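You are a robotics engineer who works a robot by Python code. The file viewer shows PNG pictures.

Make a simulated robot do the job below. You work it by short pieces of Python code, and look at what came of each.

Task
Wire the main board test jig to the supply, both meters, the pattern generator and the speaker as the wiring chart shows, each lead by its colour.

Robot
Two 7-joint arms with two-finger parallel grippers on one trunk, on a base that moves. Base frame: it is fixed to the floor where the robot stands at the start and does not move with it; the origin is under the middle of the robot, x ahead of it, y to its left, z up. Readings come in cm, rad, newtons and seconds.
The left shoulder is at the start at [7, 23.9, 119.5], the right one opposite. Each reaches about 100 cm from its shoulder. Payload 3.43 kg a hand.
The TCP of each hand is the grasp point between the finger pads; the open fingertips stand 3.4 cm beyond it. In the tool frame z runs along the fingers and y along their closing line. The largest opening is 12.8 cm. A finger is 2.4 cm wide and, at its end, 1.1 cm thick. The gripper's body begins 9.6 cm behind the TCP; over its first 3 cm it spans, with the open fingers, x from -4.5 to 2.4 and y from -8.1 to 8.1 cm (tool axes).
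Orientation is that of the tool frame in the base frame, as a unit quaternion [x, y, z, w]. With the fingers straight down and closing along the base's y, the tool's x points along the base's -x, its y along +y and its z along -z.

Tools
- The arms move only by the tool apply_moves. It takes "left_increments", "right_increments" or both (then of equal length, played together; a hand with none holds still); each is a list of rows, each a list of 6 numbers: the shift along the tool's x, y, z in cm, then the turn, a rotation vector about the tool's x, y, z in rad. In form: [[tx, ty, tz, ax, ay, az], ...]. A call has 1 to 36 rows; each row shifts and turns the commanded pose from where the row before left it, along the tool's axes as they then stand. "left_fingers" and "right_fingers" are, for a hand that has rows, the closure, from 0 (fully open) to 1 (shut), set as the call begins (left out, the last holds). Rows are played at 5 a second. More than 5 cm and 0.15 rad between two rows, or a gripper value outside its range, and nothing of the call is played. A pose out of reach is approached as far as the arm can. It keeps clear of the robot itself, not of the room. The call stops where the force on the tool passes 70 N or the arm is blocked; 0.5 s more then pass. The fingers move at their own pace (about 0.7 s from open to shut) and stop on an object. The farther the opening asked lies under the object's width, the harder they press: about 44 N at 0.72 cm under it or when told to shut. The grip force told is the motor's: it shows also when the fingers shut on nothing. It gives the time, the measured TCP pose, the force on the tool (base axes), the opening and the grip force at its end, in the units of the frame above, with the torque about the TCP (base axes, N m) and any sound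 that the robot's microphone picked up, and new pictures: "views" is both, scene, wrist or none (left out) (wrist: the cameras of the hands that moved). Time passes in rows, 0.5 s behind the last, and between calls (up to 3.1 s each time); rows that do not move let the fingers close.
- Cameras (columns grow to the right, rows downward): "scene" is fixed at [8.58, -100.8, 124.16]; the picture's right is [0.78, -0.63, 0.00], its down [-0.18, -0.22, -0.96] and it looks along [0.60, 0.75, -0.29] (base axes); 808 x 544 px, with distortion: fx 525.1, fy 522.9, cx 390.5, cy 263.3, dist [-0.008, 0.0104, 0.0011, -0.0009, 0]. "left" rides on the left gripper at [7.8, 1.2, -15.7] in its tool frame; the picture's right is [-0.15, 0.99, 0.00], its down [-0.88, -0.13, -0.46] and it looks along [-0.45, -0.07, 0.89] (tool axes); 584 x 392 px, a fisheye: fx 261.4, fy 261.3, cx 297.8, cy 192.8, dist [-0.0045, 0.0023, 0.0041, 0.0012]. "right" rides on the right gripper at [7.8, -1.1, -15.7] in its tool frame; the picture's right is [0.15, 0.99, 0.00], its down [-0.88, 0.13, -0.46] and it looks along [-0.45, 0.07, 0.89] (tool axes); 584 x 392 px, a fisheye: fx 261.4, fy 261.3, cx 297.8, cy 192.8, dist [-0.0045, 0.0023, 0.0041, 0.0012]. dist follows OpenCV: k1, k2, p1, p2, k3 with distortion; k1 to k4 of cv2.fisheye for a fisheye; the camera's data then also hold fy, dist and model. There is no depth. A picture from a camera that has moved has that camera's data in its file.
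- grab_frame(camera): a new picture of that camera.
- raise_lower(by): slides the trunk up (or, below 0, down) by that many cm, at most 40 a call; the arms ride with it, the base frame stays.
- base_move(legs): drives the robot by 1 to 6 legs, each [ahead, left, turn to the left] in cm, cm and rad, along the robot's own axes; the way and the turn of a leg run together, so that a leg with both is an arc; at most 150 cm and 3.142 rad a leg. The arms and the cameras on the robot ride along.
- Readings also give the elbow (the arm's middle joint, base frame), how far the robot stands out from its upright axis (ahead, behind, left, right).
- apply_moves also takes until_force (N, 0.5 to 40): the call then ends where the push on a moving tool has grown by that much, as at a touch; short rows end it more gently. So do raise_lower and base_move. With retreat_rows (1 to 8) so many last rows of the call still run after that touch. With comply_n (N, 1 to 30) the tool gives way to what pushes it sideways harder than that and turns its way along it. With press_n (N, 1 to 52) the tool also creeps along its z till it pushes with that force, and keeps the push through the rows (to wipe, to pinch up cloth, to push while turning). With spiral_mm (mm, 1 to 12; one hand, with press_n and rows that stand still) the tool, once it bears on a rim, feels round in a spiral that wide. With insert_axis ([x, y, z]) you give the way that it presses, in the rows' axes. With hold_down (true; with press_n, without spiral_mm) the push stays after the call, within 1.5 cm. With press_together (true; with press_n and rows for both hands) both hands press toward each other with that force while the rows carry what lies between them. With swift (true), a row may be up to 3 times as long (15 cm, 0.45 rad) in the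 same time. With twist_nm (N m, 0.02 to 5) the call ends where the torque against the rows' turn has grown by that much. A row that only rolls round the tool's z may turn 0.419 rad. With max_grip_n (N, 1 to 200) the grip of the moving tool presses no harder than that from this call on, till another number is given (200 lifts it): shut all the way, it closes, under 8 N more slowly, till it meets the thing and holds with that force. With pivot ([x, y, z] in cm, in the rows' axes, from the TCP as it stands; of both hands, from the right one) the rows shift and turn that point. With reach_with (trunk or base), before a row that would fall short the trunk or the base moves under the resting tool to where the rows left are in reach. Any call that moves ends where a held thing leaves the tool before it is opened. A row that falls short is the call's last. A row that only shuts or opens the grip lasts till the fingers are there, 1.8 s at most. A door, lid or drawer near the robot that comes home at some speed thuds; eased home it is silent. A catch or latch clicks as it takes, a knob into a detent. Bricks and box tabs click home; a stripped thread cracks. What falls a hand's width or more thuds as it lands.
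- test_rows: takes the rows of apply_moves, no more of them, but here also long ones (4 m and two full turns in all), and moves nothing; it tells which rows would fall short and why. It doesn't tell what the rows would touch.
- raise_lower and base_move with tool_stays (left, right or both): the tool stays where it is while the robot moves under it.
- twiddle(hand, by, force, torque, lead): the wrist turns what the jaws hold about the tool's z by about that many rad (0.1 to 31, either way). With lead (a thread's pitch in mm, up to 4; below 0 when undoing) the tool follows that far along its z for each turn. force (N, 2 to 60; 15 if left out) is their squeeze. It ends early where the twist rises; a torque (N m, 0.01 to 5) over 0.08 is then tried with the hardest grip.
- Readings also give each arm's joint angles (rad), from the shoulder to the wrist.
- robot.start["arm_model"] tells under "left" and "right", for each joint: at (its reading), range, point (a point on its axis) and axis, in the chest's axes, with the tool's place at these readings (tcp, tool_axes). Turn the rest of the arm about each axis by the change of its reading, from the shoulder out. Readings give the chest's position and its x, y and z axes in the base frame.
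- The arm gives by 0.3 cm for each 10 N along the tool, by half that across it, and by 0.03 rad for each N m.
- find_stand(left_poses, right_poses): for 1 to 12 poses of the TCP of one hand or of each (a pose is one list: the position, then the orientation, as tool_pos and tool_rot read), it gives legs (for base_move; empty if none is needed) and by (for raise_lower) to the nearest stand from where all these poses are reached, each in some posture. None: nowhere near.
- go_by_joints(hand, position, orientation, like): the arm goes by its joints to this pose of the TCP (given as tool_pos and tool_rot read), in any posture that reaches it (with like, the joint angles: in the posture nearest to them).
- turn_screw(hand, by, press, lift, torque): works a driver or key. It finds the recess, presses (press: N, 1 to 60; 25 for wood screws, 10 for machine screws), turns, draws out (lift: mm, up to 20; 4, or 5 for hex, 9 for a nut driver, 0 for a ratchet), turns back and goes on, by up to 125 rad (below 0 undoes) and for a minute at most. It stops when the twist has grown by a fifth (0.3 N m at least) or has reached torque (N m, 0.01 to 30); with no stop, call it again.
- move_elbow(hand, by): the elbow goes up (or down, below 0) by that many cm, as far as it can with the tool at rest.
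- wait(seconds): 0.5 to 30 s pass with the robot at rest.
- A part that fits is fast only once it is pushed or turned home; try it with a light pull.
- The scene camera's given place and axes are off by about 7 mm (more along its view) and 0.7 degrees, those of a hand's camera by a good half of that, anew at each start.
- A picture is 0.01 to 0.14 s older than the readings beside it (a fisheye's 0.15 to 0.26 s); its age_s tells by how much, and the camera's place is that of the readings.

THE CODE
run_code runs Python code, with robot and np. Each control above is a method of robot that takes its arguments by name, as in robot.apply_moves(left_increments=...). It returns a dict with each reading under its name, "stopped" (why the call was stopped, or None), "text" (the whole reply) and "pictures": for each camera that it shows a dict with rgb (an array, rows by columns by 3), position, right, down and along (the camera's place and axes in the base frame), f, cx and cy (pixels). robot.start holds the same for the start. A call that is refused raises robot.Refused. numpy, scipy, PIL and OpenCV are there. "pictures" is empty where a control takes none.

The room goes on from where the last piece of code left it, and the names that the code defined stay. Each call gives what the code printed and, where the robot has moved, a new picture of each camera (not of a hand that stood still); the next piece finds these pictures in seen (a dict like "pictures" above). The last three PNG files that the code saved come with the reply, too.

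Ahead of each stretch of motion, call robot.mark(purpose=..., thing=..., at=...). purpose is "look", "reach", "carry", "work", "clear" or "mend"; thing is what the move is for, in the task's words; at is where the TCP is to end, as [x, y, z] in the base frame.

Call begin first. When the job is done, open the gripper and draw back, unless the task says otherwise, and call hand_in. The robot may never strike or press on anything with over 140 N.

Request:
begin()

```text
The code runs in /workdir/runs/start0.
time_s: 0.0
left_tool_pos: [52.23, 1.95, 103.87]
left_tool_rot: [-0.001, 1.0, 0.001, -0.001]
left_force: [0.3, 0.2, 1.3]
left_torque: [0.02, 0.01, -0.02]
left_finger_gap: 12.81
left_gripper_force: 0.0
left_joint angles: [1.59, 0.339, -1.363, 1.897, -1.487, 1.766, -1.574]
left_elbow: [48.66, 35.19, 120.83]
right_tool_pos: [40.38, -47.41, 107.4]
right_tool_rot: [-0.001, 1.0, 0.001, -0.001]
right_force: [-0.3, 0.3, 0.1]
right_torque: [-0.01, 0.02, -0.02]
right_finger_gap: 12.8
right_gripper_force: 0.0
right_joint angles: [-0.04, 1.927, 0.126, 2.176, -1.232, 1.433, -2.529]
right_elbow: [10.87, -64.05, 134.81]
trunk travel left (down, up): [-67.5, 26.5]
robot x, y, heading: [-0.11, 0.05, -0.003]
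stands out: [57.9, 29.9, 41.7, 72.7]
chest position: [0.34, -0.15, 119.51]
chest axes: [[1.0, 0.0, -0.0033], [0.0, 1.0, 0.0016], [0.0033, -0.0016, 1.0]]
at 0 s; pictures: scene, right, left
```

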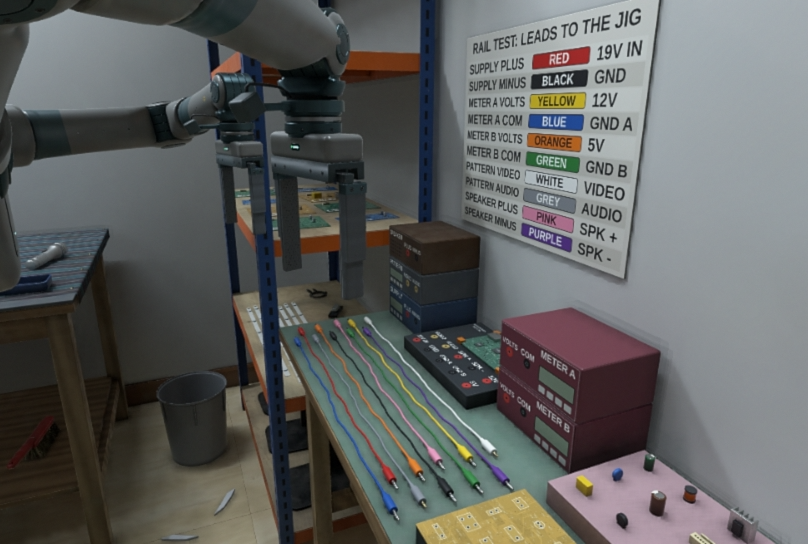

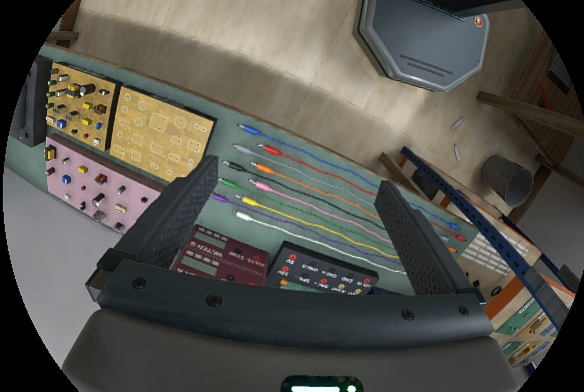

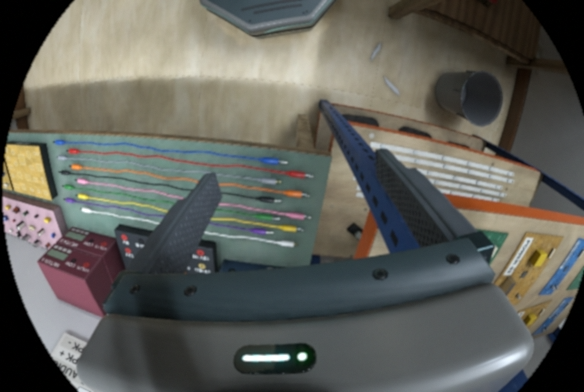

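```python
import numpy as np, cv2, json
from PIL import Image
S=robot.start
print(S.keys())
for k,v in S['pictures'].items():
    print(k,{a:(b if a!='rgb' else b.shape) for a,b in v.items()})
print(S['arm_model'])
def save(rgb,name,box=None,s=3):
    im=Image.fromarray(rgb)
    if box: im=im.crop(box)
    im=im.resize((int(im.width*s),int(im.height*s)),Image.LANCZOS); im.save(name)
P=S['pictures']
save(P['scene']['rgb'],'a.png',(270,200,690,544),4)
save(P['scene']['rgb'],'b.png',(440,0,690,290),4)
save(P['right']['rgb'],'c.png',(150,100,500,320),4)
```

```text
dict_keys(['stopped', 'text', 'time_s', 'left_tool_pos', 'left_tool_rot', 'left_force', 'left_torque', 'left_finger_gap', 'left_gripper_force', 'left_joint angles', 'left_elbow', 'right_tool_pos', 'right_tool_rot', 'right_force', 'right_torque', 'right_finger_gap', 'right_gripper_force', 'right_joint angles', 'right_elbow', 'trunk travel left (down, up)', 'robot x, y, heading', 'stands out', 'chest position', 'chest axes', 'pictures', 'arm_model'])
scene {'position': array([   8.58, -100.8 ,  124.16]), 'right': array([ 0.7781, -0.6281,  0.    ]), 'down': array([-0.1798, -0.2227, -0.9582]), 'along': array([ 0.6018,  0.7456, -0.2862]), 'f': 525.1, 'cx': 390.5, 'cy': 263.3, 'fy': 522.9, 'dist': array([-0.008 ,  0.0104,  0.0011, -0.0009,  0.    ]), 'model': 'radial', 'age_s': 0.066, 'rgb': (544, 808, 3)}
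right {'position': array([ 32.79, -48.52, 123.11]), 'right': array([-0.1475,  0.9891,  0.0015]), 'down': array([0.8811, 0.1307, 0.4546]), 'along': array([ 0.4494,  0.0684, -0.8907]), 'f': 261.4, 'cx': 297.8, 'cy': 192.8, 'fy': 261.3, 'dist': array([-0.0045,  0.0023,  0.0041,  0.0012]), 'model': 'fisheye', 'age_s': 0.182, 'rgb': (392, 584, 3)}
left {'position': array([ 44.44,   3.18, 119.75]), 'right': array([0.1475, 0.9891, 0.0018]), 'down': array([ 0.8809, -0.1321,  0.4546]), 'along': array([ 0.4499, -0.0654, -0.8906]), 'f': 261.4, 'cx': 297.8, 'cy': 192.8, 'fy': 261.3, 'dist': array([-0.0045,  0.0023,  0.0041,  0.0012]), 'model': 'fisheye', 'age_s': 0.182, 'rgb': (392, 584, 3)}
{'left': {'at': [1.58947, 0.33824, -1.3638, 1.89665, -1.48667, 1.7661, -1.57341], 'range': [[-1.15192, 2.96706], [-0.40143, 2.56563], [-2.56563, 2.56563], [0.03491, 2.51327], [-2.86234, 2.86234], [-2.00713, 2.00713], [-3.00197, 3.00197]], 'point': [[6.6, 16.53, 0.03], [6.6, 24.14, 0.02], [18.73, 28.41, 0.28], [48.05, 35.34, 1.59], [51.32, 24.85, 3.99], [51.35, 2.4, 8.48], [51.38, 2.39, 2.98]], 'axis': [[0.0, -1.0, 0.0016], [-0.0221, 0.0016, 0.9998], [-0.9431, -0.3318, -0.0203], [0.0898, -0.1955, -0.9766], [-0.0014, 0.9805, -0.1964], [1.0, 0.0025, 0.0054], [-0.0054, 0.0023, 1.0]], 'slides': [False, False, False, False, False, False, False], 'tcp': [51.48, 2.35, -15.12], 'tool_axes': [[-1.0, 0.0002, -0.0054], [0.0002, 1.0, -0.0023], [0.0054, -0.0023, -1.0]]}, 'right': {'at': [-0.03979, 1.92719, 0.12531, 2.17712, -1.23168, 1.43379, -2.52968], 'range': [[-1.15192, 2.96706], [-0.40143, 2.56563], [-2.56563, 2.56563], [0.03491, 2.51327], [-2.86234, 2.86234], [-2.00713, 2.00713], [-3.00197, 3.00197]], 'point': [[6.6, -16.13, 0.08], [6.6, -23.75, 0.1], [6.77, -35.79, 4.6], [10.4, -63.73, 15.36], [21.02,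 -60.02, 15.02], [39.58, -46.99, 11.97], [39.61, -46.99, 6.47]], 'axis': [[0.0, -1.0, 0.0016], [-0.9993, 0.0001, 0.0365], [0.0127, -0.9366, 0.3501], [-0.091, 0.3476, 0.9332], [0.811, 0.5697, -0.1331], [-0.5753, 0.818, -0.0043], [0.0053, -0.0015, -1.0]], 'slides': [False, False, False, False, False, False, False], 'tcp': [39.71, -47.02, -11.63], 'tool_axes': [[-1.0, -0.001, -0.0053], [-0.001, 1.0, -0.0015], [0.0053, -0.0015, -1.0]]}}
at 0 s; pictures: a.png, b.png, c.png
```

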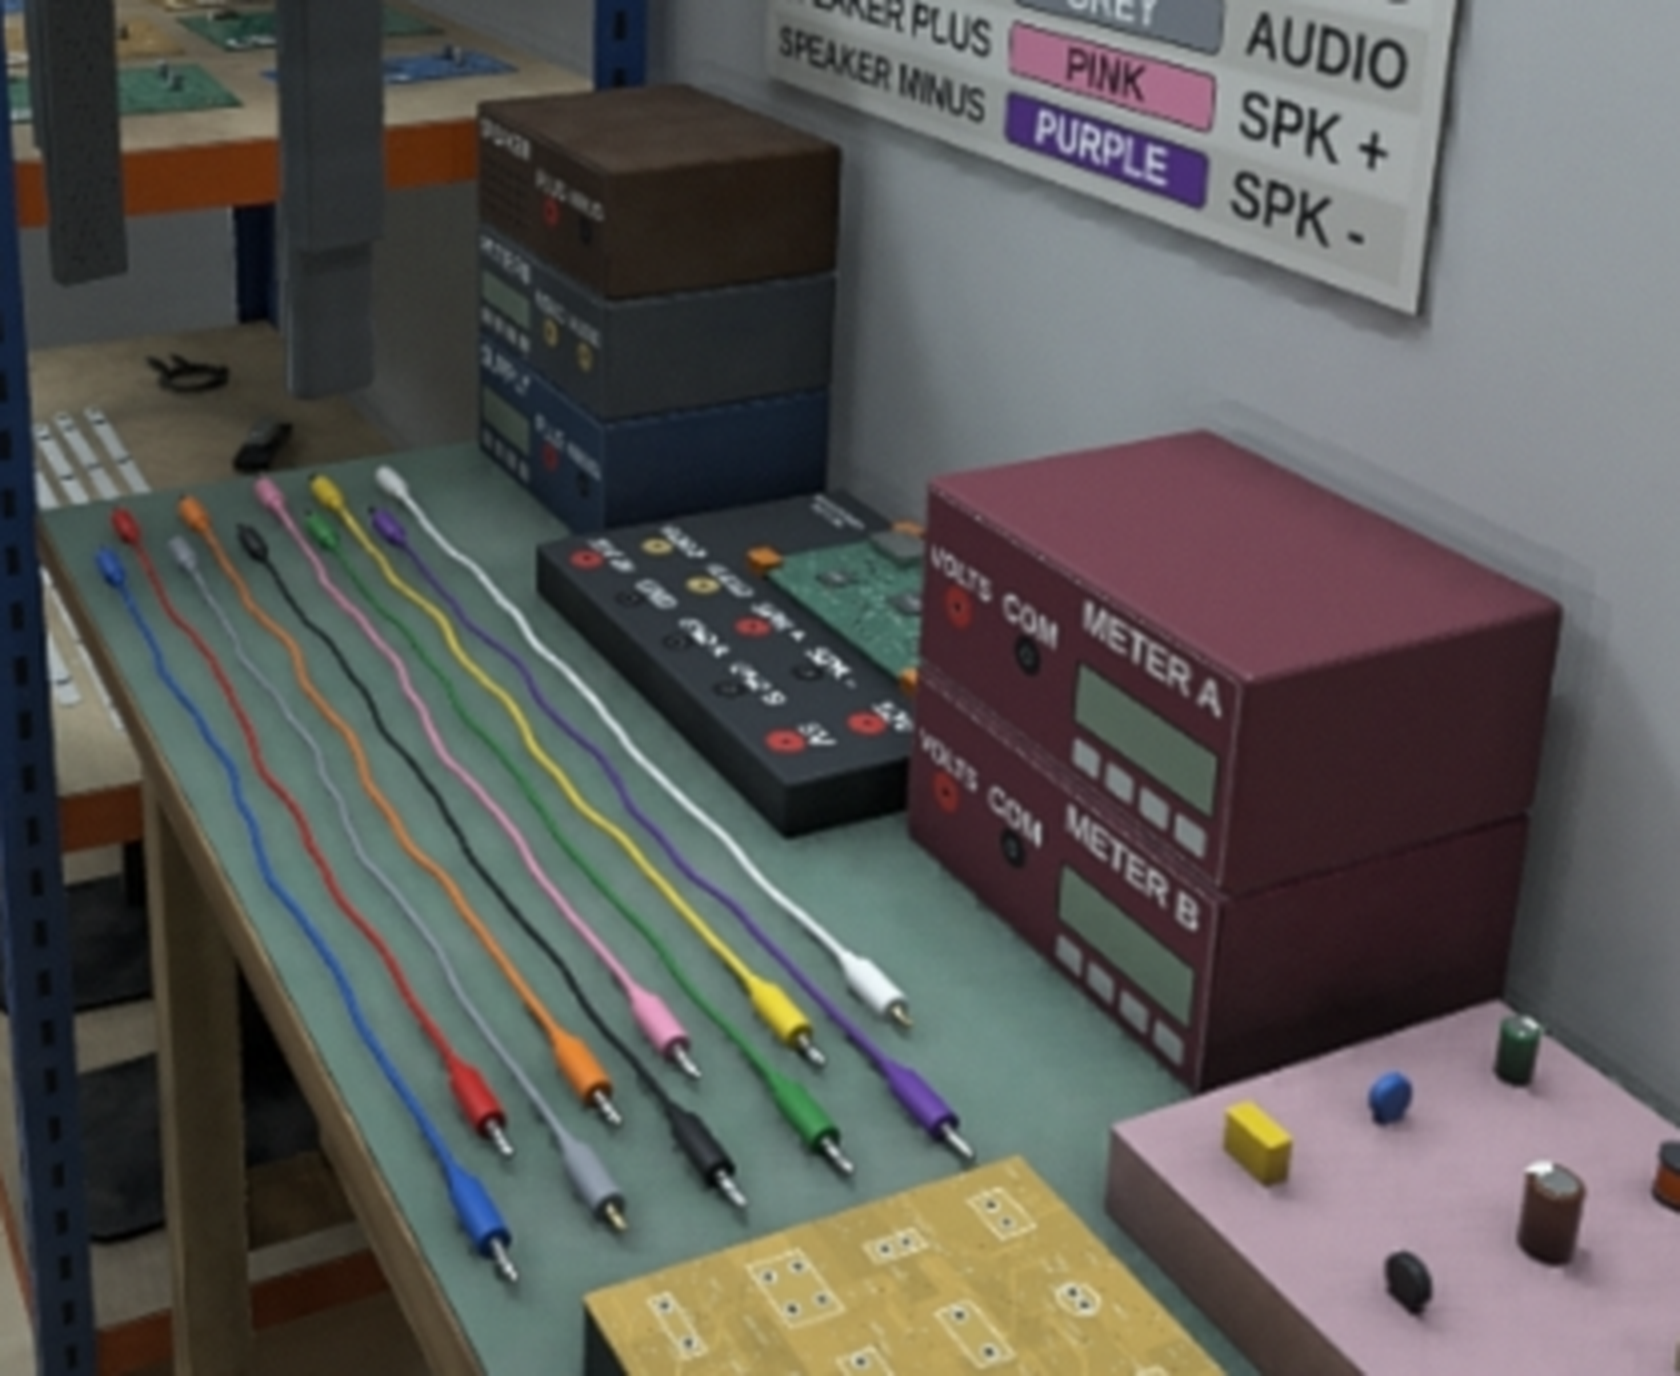

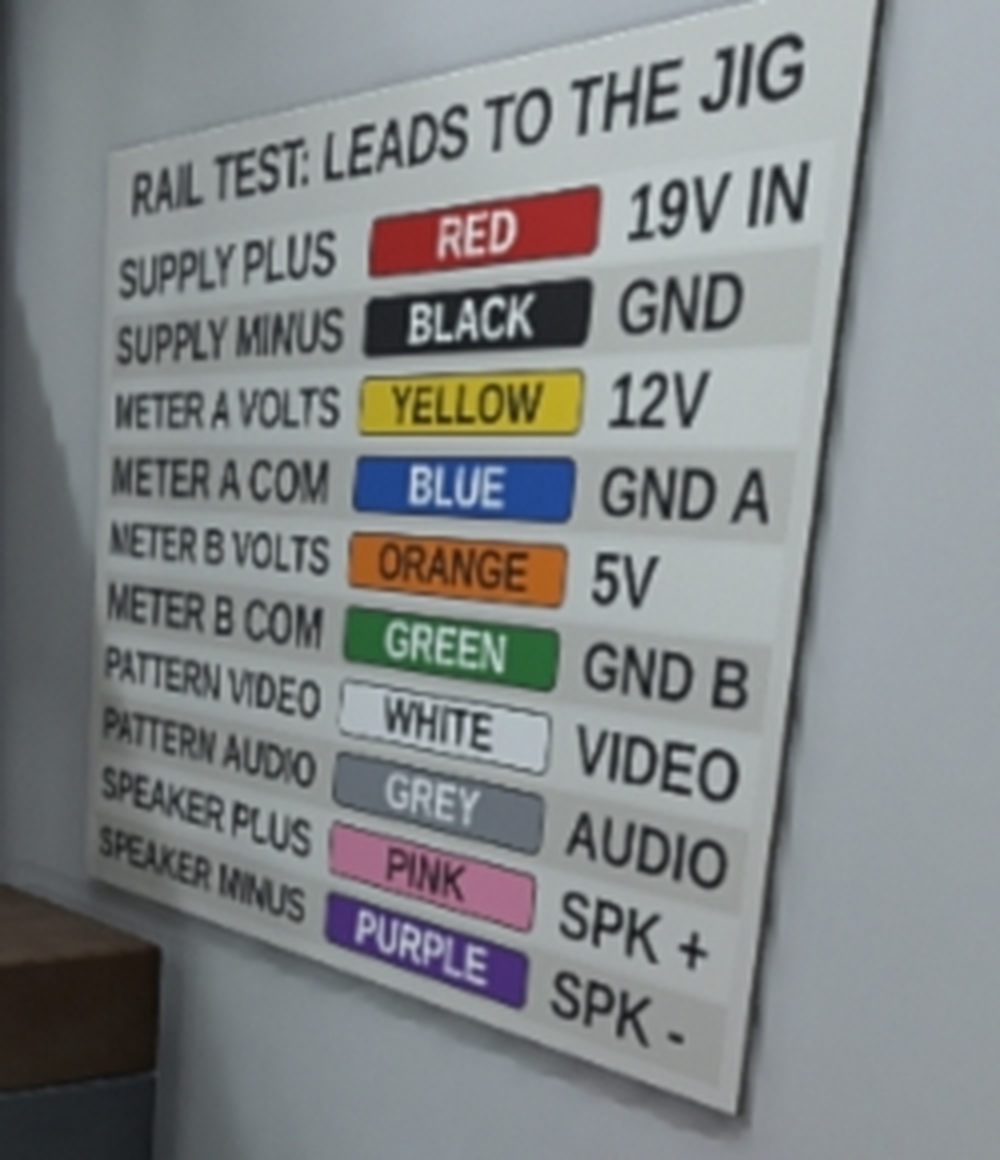

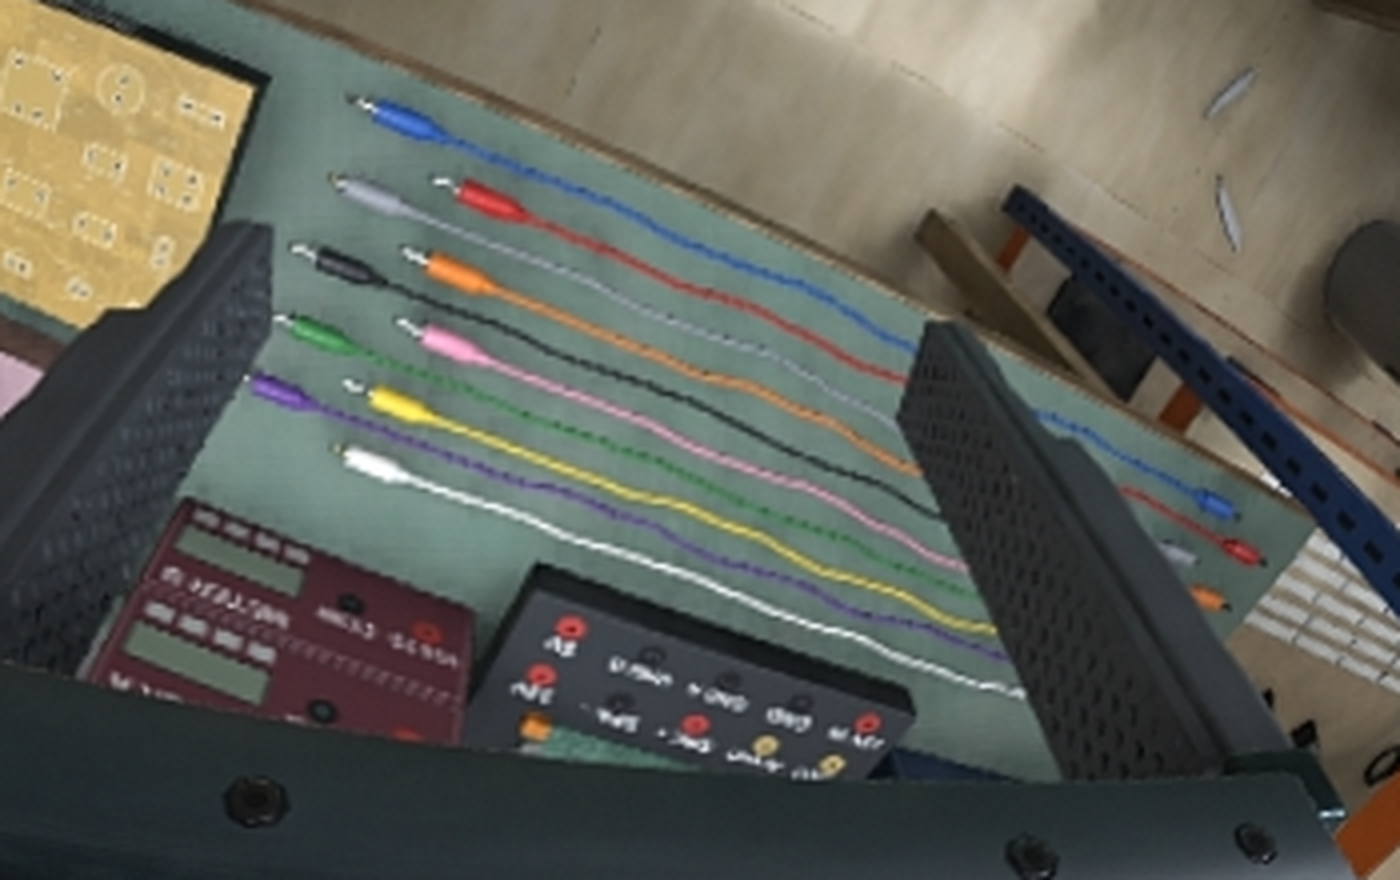

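```python
from scipy.spatial.transform import Rotation as Rot
from scipy.optimize import least_squares
def camR(c): return np.array([c['right'],c['down'],c['along']])
def proj(c,X):
    X=np.atleast_2d(np.array(X,float)); p=(X-c['position'])@camR(c).T
    d=np.array(c['dist'])
    if c['model']=='fisheye':
        r=np.hypot(p[:,0],p[:,1]); th=np.arctan2(r,p[:,2])
        td=th*(1+d[0]*th**2+d[1]*th**4+d[2]*th**6+d[3]*th**8)
        u=td*p[:,0]/np.maximum(r,1e-9); v=td*p[:,1]/np.maximum(r,1e-9)
    else:
        x=p[:,0]/p[:,2];y=p[:,1]/p[:,2];r2=x*x+y*y
        k=1+d[0]*r2+d[1]*r2**2+d[4]*r2**3
        u=x*k+2*d[2]*x*y+d[3]*(r2+2*x*x); v=y*k+d[2]*(r2+2*y*y)+2*d[3]*x*y
    o=np.stack([u*c['f']+c['cx'],v*c['fy']+c['cy']],1)
    return o
def ray(c,uv):
    u=(uv[0]-c['cx'])/c['f'];v=(uv[1]-c['cy'])/c['fy'];d=np.array(c['dist'])
    if c['model']=='fisheye':
        td=np.hypot(u,v);th=td
        for i in range(20): th=td/(1+d[0]*th**2+d[1]*th**4+d[2]*th**6+d[3]*th**8)
        p=np.array([np.sin(th)*u/max(td,1e-9),np.sin(th)*v/max(td,1e-9),np.cos(th)])
    else:
        x,y=u,v
        for i in range(20):
            r2=x*x+y*y;k=1+d[0]*r2+d[1]*r2**2+d[4]*r2**3
            x,y=(u-2*d[2]*x*y-d[3]*(r2+2*x*x))/k,(v-d[2]*(r2+2*y*y)-2*d[3]*x*y)/k
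        p=np.array([x,y,1.]);p/=np.linalg.norm(p)
    w=p@camR(c); return w/np.linalg.norm(w)
def onplane(c,uv,val,ax=2):
    r=ray(c,uv);t=(val-c['position'][ax])/r[ax];return c['position']+t*r
def tri(obs):
    A=np.zeros((3,3));b=np.zeros(3)
    for c,uv in obs:
        r=ray(c,uv);M=np.eye(3)-np.outer(r,r);A+=M;b+=M@c['position']
    X=np.linalg.solve(A,b)
    return X,[np.round(proj(c,X)[0]-uv,1) for c,uv in obs]
np.set_printoptions(precision=2,suppress=True,linewidth=160)
from PIL import ImageDraw
def zoom(c,name,box,s=4,pts=None,grid=20,gamma=1.0):
    rgb=c['rgb'] if isinstance(c,dict) else c
    if gamma!=1: rgb=(255*(rgb/255.)**gamma).astype(np.uint8)
    im=Image.fromarray(rgb).crop(box); im=im.resize((int(im.width*s),int(im.height*s)),Image.BICUBIC)
    d=ImageDraw.Draw(im)
    if grid:
        for x in range((box[0]//grid+1)*grid,box[2],grid):
            X=(x+.5-box[0])*s; d.line([X,0,X,8],fill=(255,255,0)); d.text((X+2,8),str(x),fill=(255,255,0))
        for y in range((box[1]//grid+1)*grid,box[3],grid):
            Y=(y+.5-box[1])*s; d.line([0,Y,8,Y],fill=(255,255,0)); d.text((10,Y-5),str(y),fill=(255,255,0))
    if pts is not None:
        for p in pts:
            X=(p[0]+.5-box[0])*s;Y=(p[1]+.5-box[1])*s
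            d.line([X-5,Y,X+5,Y],fill=(0,255,255));d.line([X,Y-5,X,Y+5],fill=(0,255,255))
    im.save(name)
def uz(box,s,X,Y): return np.array([box[0]+X/s-.5,box[1]+Y/s-.5])
zoom(P['left'],'a.png',(30,120,350,320),5)
sb=(270,200,690,544);rb=(150,100,500,320)
sc,rc,lc=P['scene'],P['right'],P['left']
pairs={'5V':((785,741),(571,628)),'12V':((867,722),(541,677)),'19V':((587,559),(867,722)),'SPK+':((752,627),(696,724)),'j1':((657,545),(832,764)),'j2':((703,584),(765,746)),
'BV':((946,793),(426,633)),'BC':((1013,848),(350,603)),'AC':((1027,655),(321,711)),'blueR':((480,1215),(402,121)),'whiteR':((875,990),(370,465)),'blueL':((110,567),(1216,505)),'redL':((125,527),(1243,551)),'redR':((478,1098),(490,200))}
for k,(a,b) in pairs.items():
    print(k,*tri([(sc,uz(sb,4,*a)),(rc,uz(rb,4,*b))]))
```

```text
5V [ 72.75 -43.59  76.13] [array([ 2.1, -1.8]), array([ 0.9, -1.9])]
12V [ 76.85 -44.87  76.26] [array([ 2.1, -2. ]), array([ 0.9, -2. ])]
19V [ 78.83 -23.24  76.  ] [array([ 1.7, -1.3]), array([ 0.7, -1.6])]
SPK+ [ 79.88 -34.6   76.08] [array([ 1.8, -1.7]), array([ 0.8, -1.8])]
j1 [ 82.84 -24.51  76.17] [array([ 1.7, -1.5]), array([ 0.7, -1.7])]
j2 [ 81.34 -29.64  76.2 ] [array([ 1.8, -1.7]), array([ 0.8, -1.8])]
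BV [ 73.68 -51.97  77.08] [array([ 2.2, -2.1]), array([ 0.9, -2. ])]
BC [ 72.21 -56.51  77.18] [array([ 2. , -1.9]), array([ 0.8, -1.8])]
AC [ 72.21 -56.43  85.88] [array([ 2.1, -2.5]), array([ 1. , -2.2])]
blueR [ 45.18 -55.82  73.45] [array([ 2.6, -1.2]), array([ 1. , -1.7])]
whiteR [ 64.72 -56.13  73.71] [array([ 2.8, -2.2]), array([ 1.1, -2.2])]
blueL [61.63 -1.52 72.47] [array([ 1.8, -0.5]), array([ 0.9, -1.3])]
redL [65.24  3.15 72.35] [array([ 1.6, -0.5]), array([ 0.8, -1.2])]
redR [ 48.78 -51.1   73.33] [array([ 1.9, -0.9]), array([ 0.8, -1.3])]
at 0 s; pictures: a.png
```

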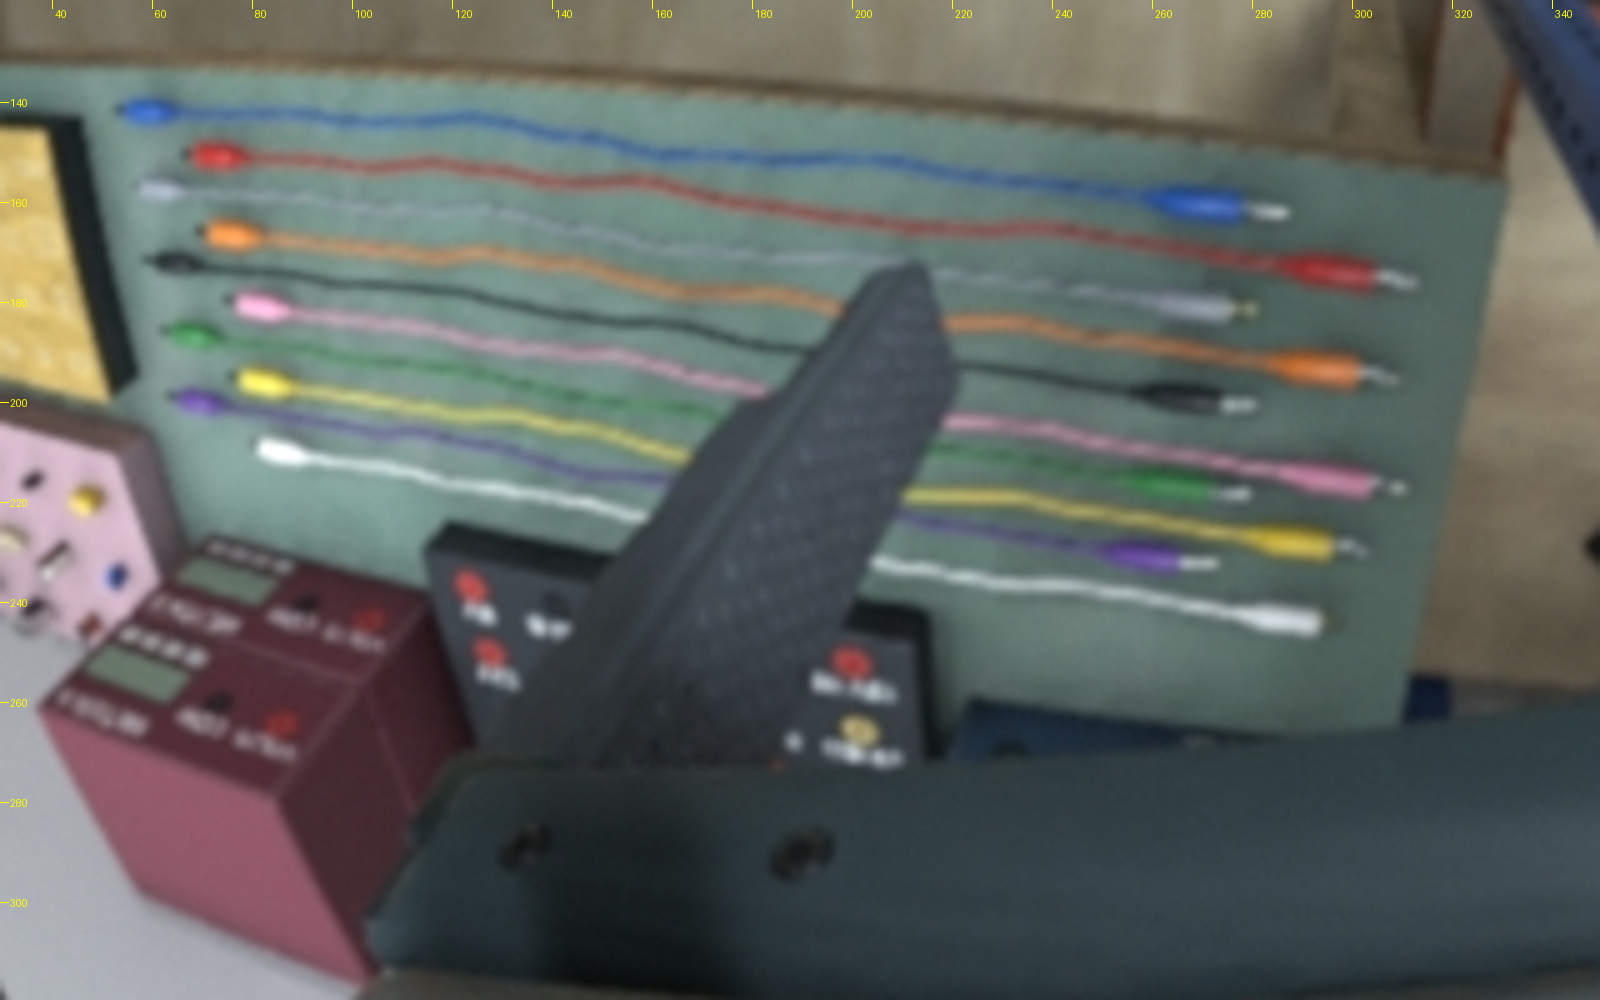

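```python
def grab(cam,n=1):
    acc=None
    for i in range(n):
        r=robot.grab_frame(camera=cam)
        c=r['pictures'][cam] if 'pictures' in r else r
        acc=c['rgb'].astype(float) if acc is None else acc+c['rgb']
    c=dict(c);c['rgb']=np.clip(acc/n+.5,0,255).astype(np.uint8);return c
import time
t=time.time()
sc0=grab('scene',6);rc0=grab('right',6);lc0=grab('left',6)
print(time.time()-t)
print(rc0['position'],lc0['position'])
zoom(sc0,'a.png',(380,215,520,415),8,gamma=0.7,grid=10)
zoom(rc0,'b.png',(165,210,400,305),7,gamma=0.7,grid=10)
zoom(sc0,'c.png',(470,300,670,480),8,gamma=0.7,grid=10)
```

```text
17.11701011657715
[ 32.79 -48.52 123.11] [ 44.44   3.18 119.75]
at 0 s; pictures: a.png, b.png, c.png
```

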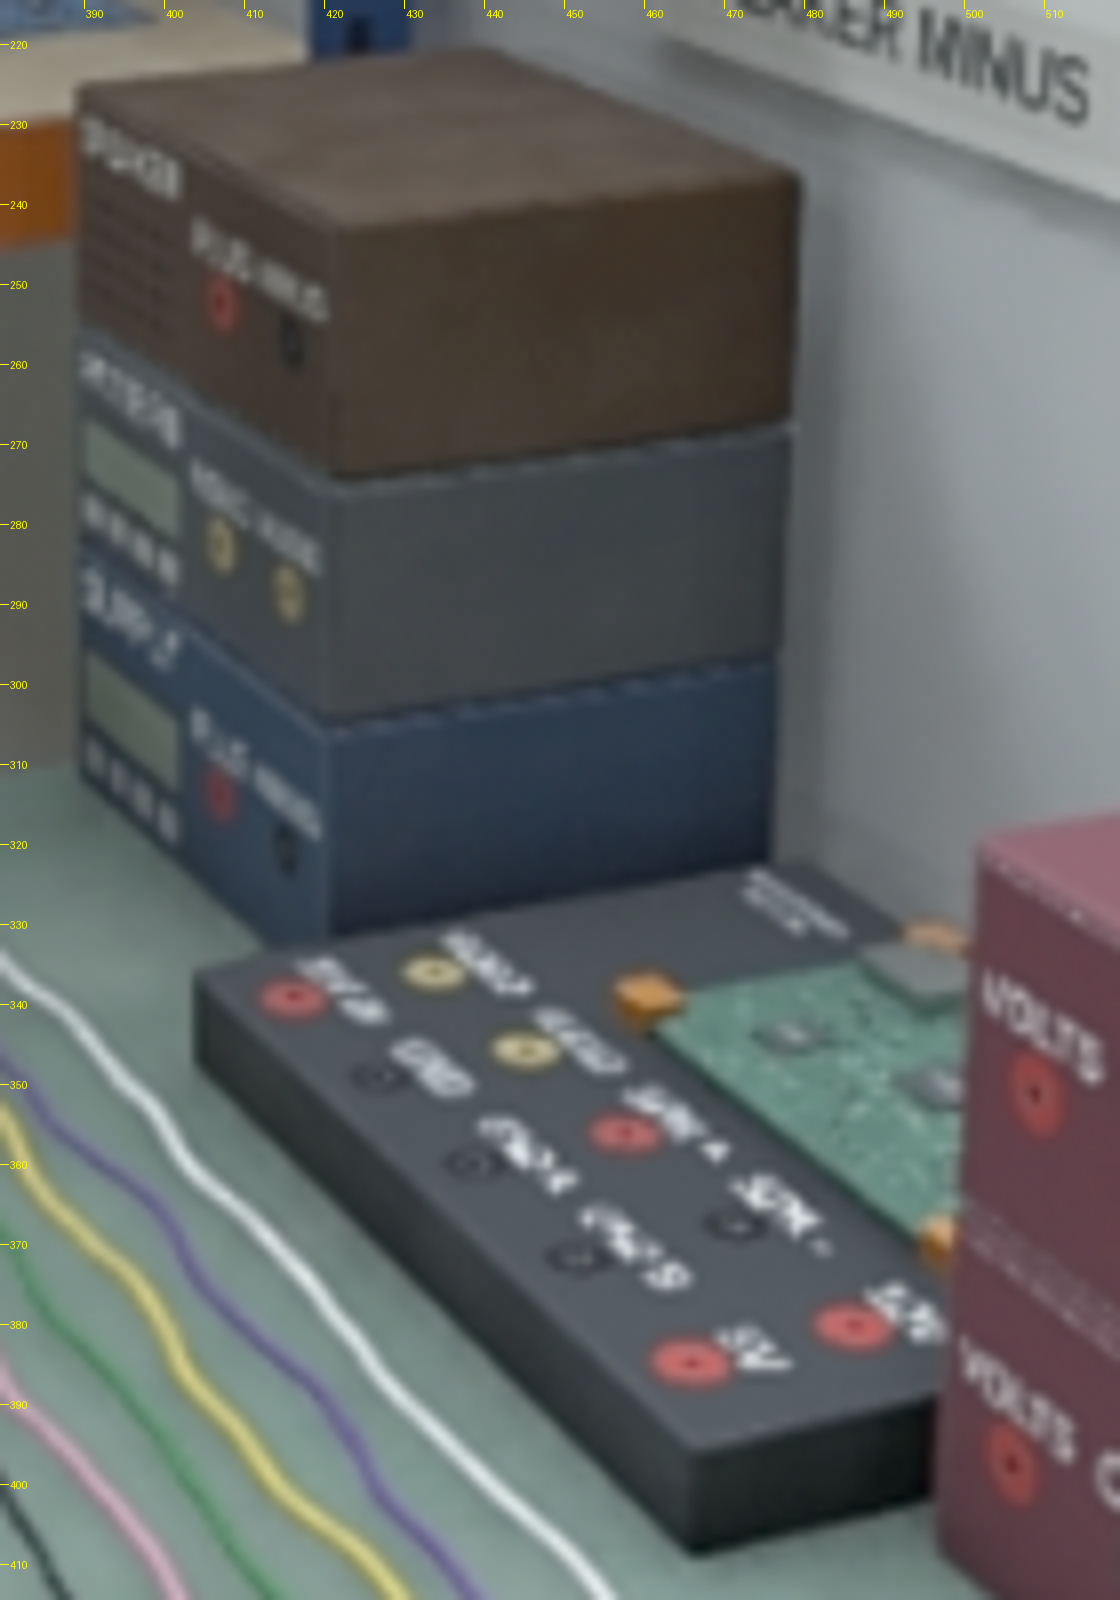

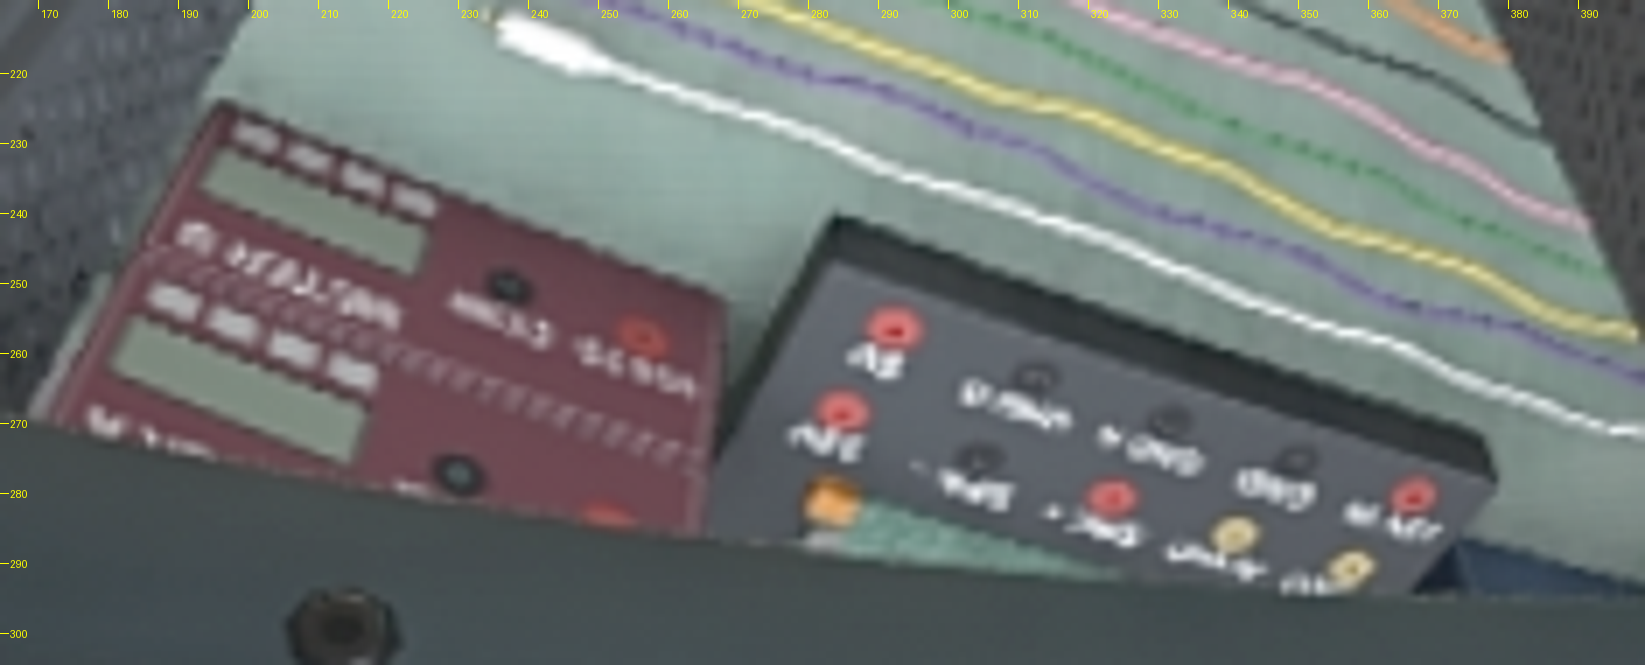

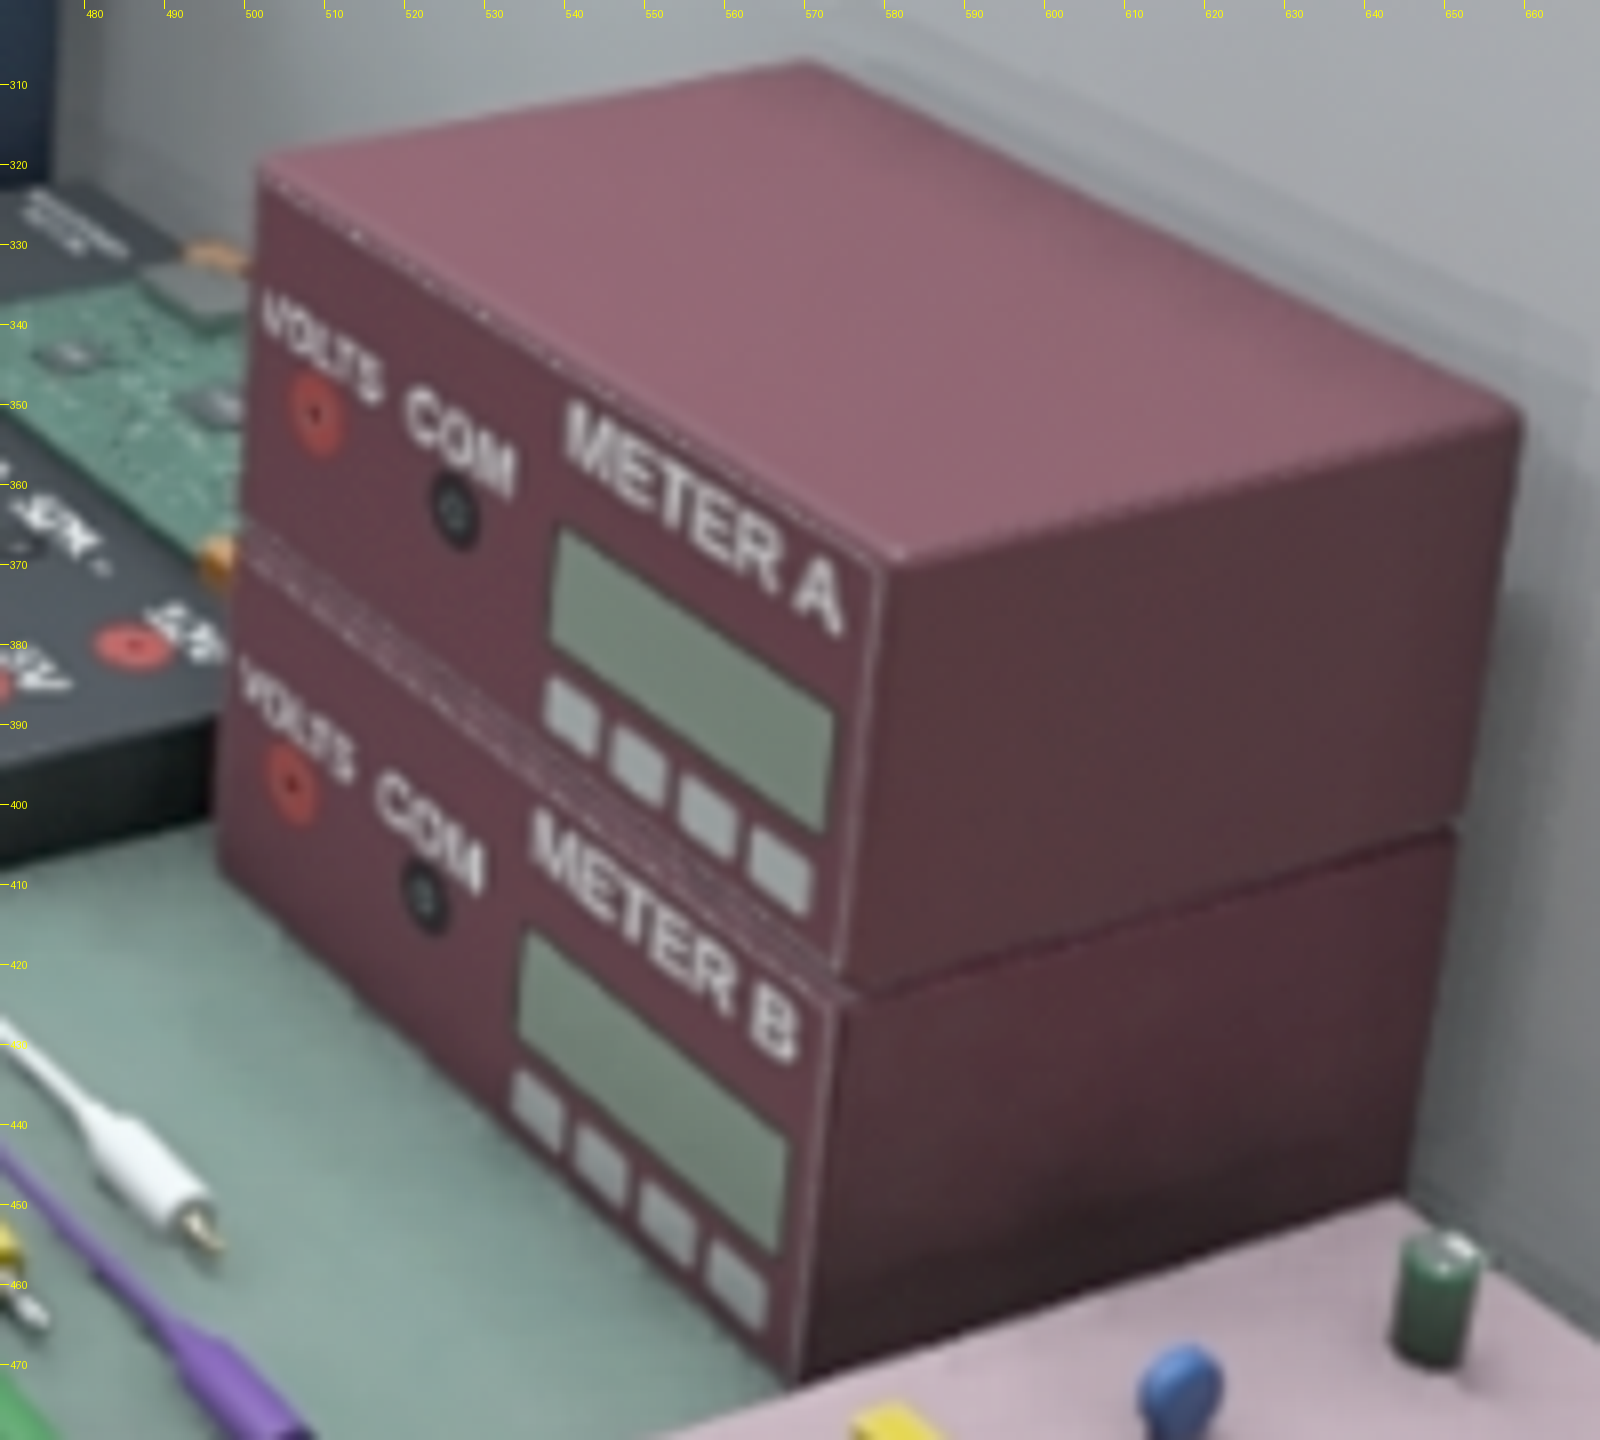

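```python
zoom(sc0,'a.png',(370,425,525,530),10,gamma=0.8,grid=10)
zoom(rc0,'b.png',(200,115,300,230),11,gamma=0.9,grid=10)
zoom(lc0,'c.png',(235,145,330,255),11,gamma=0.9,grid=10)
```

```text
at 0 s; pictures: a.png, b.png, c.png
```

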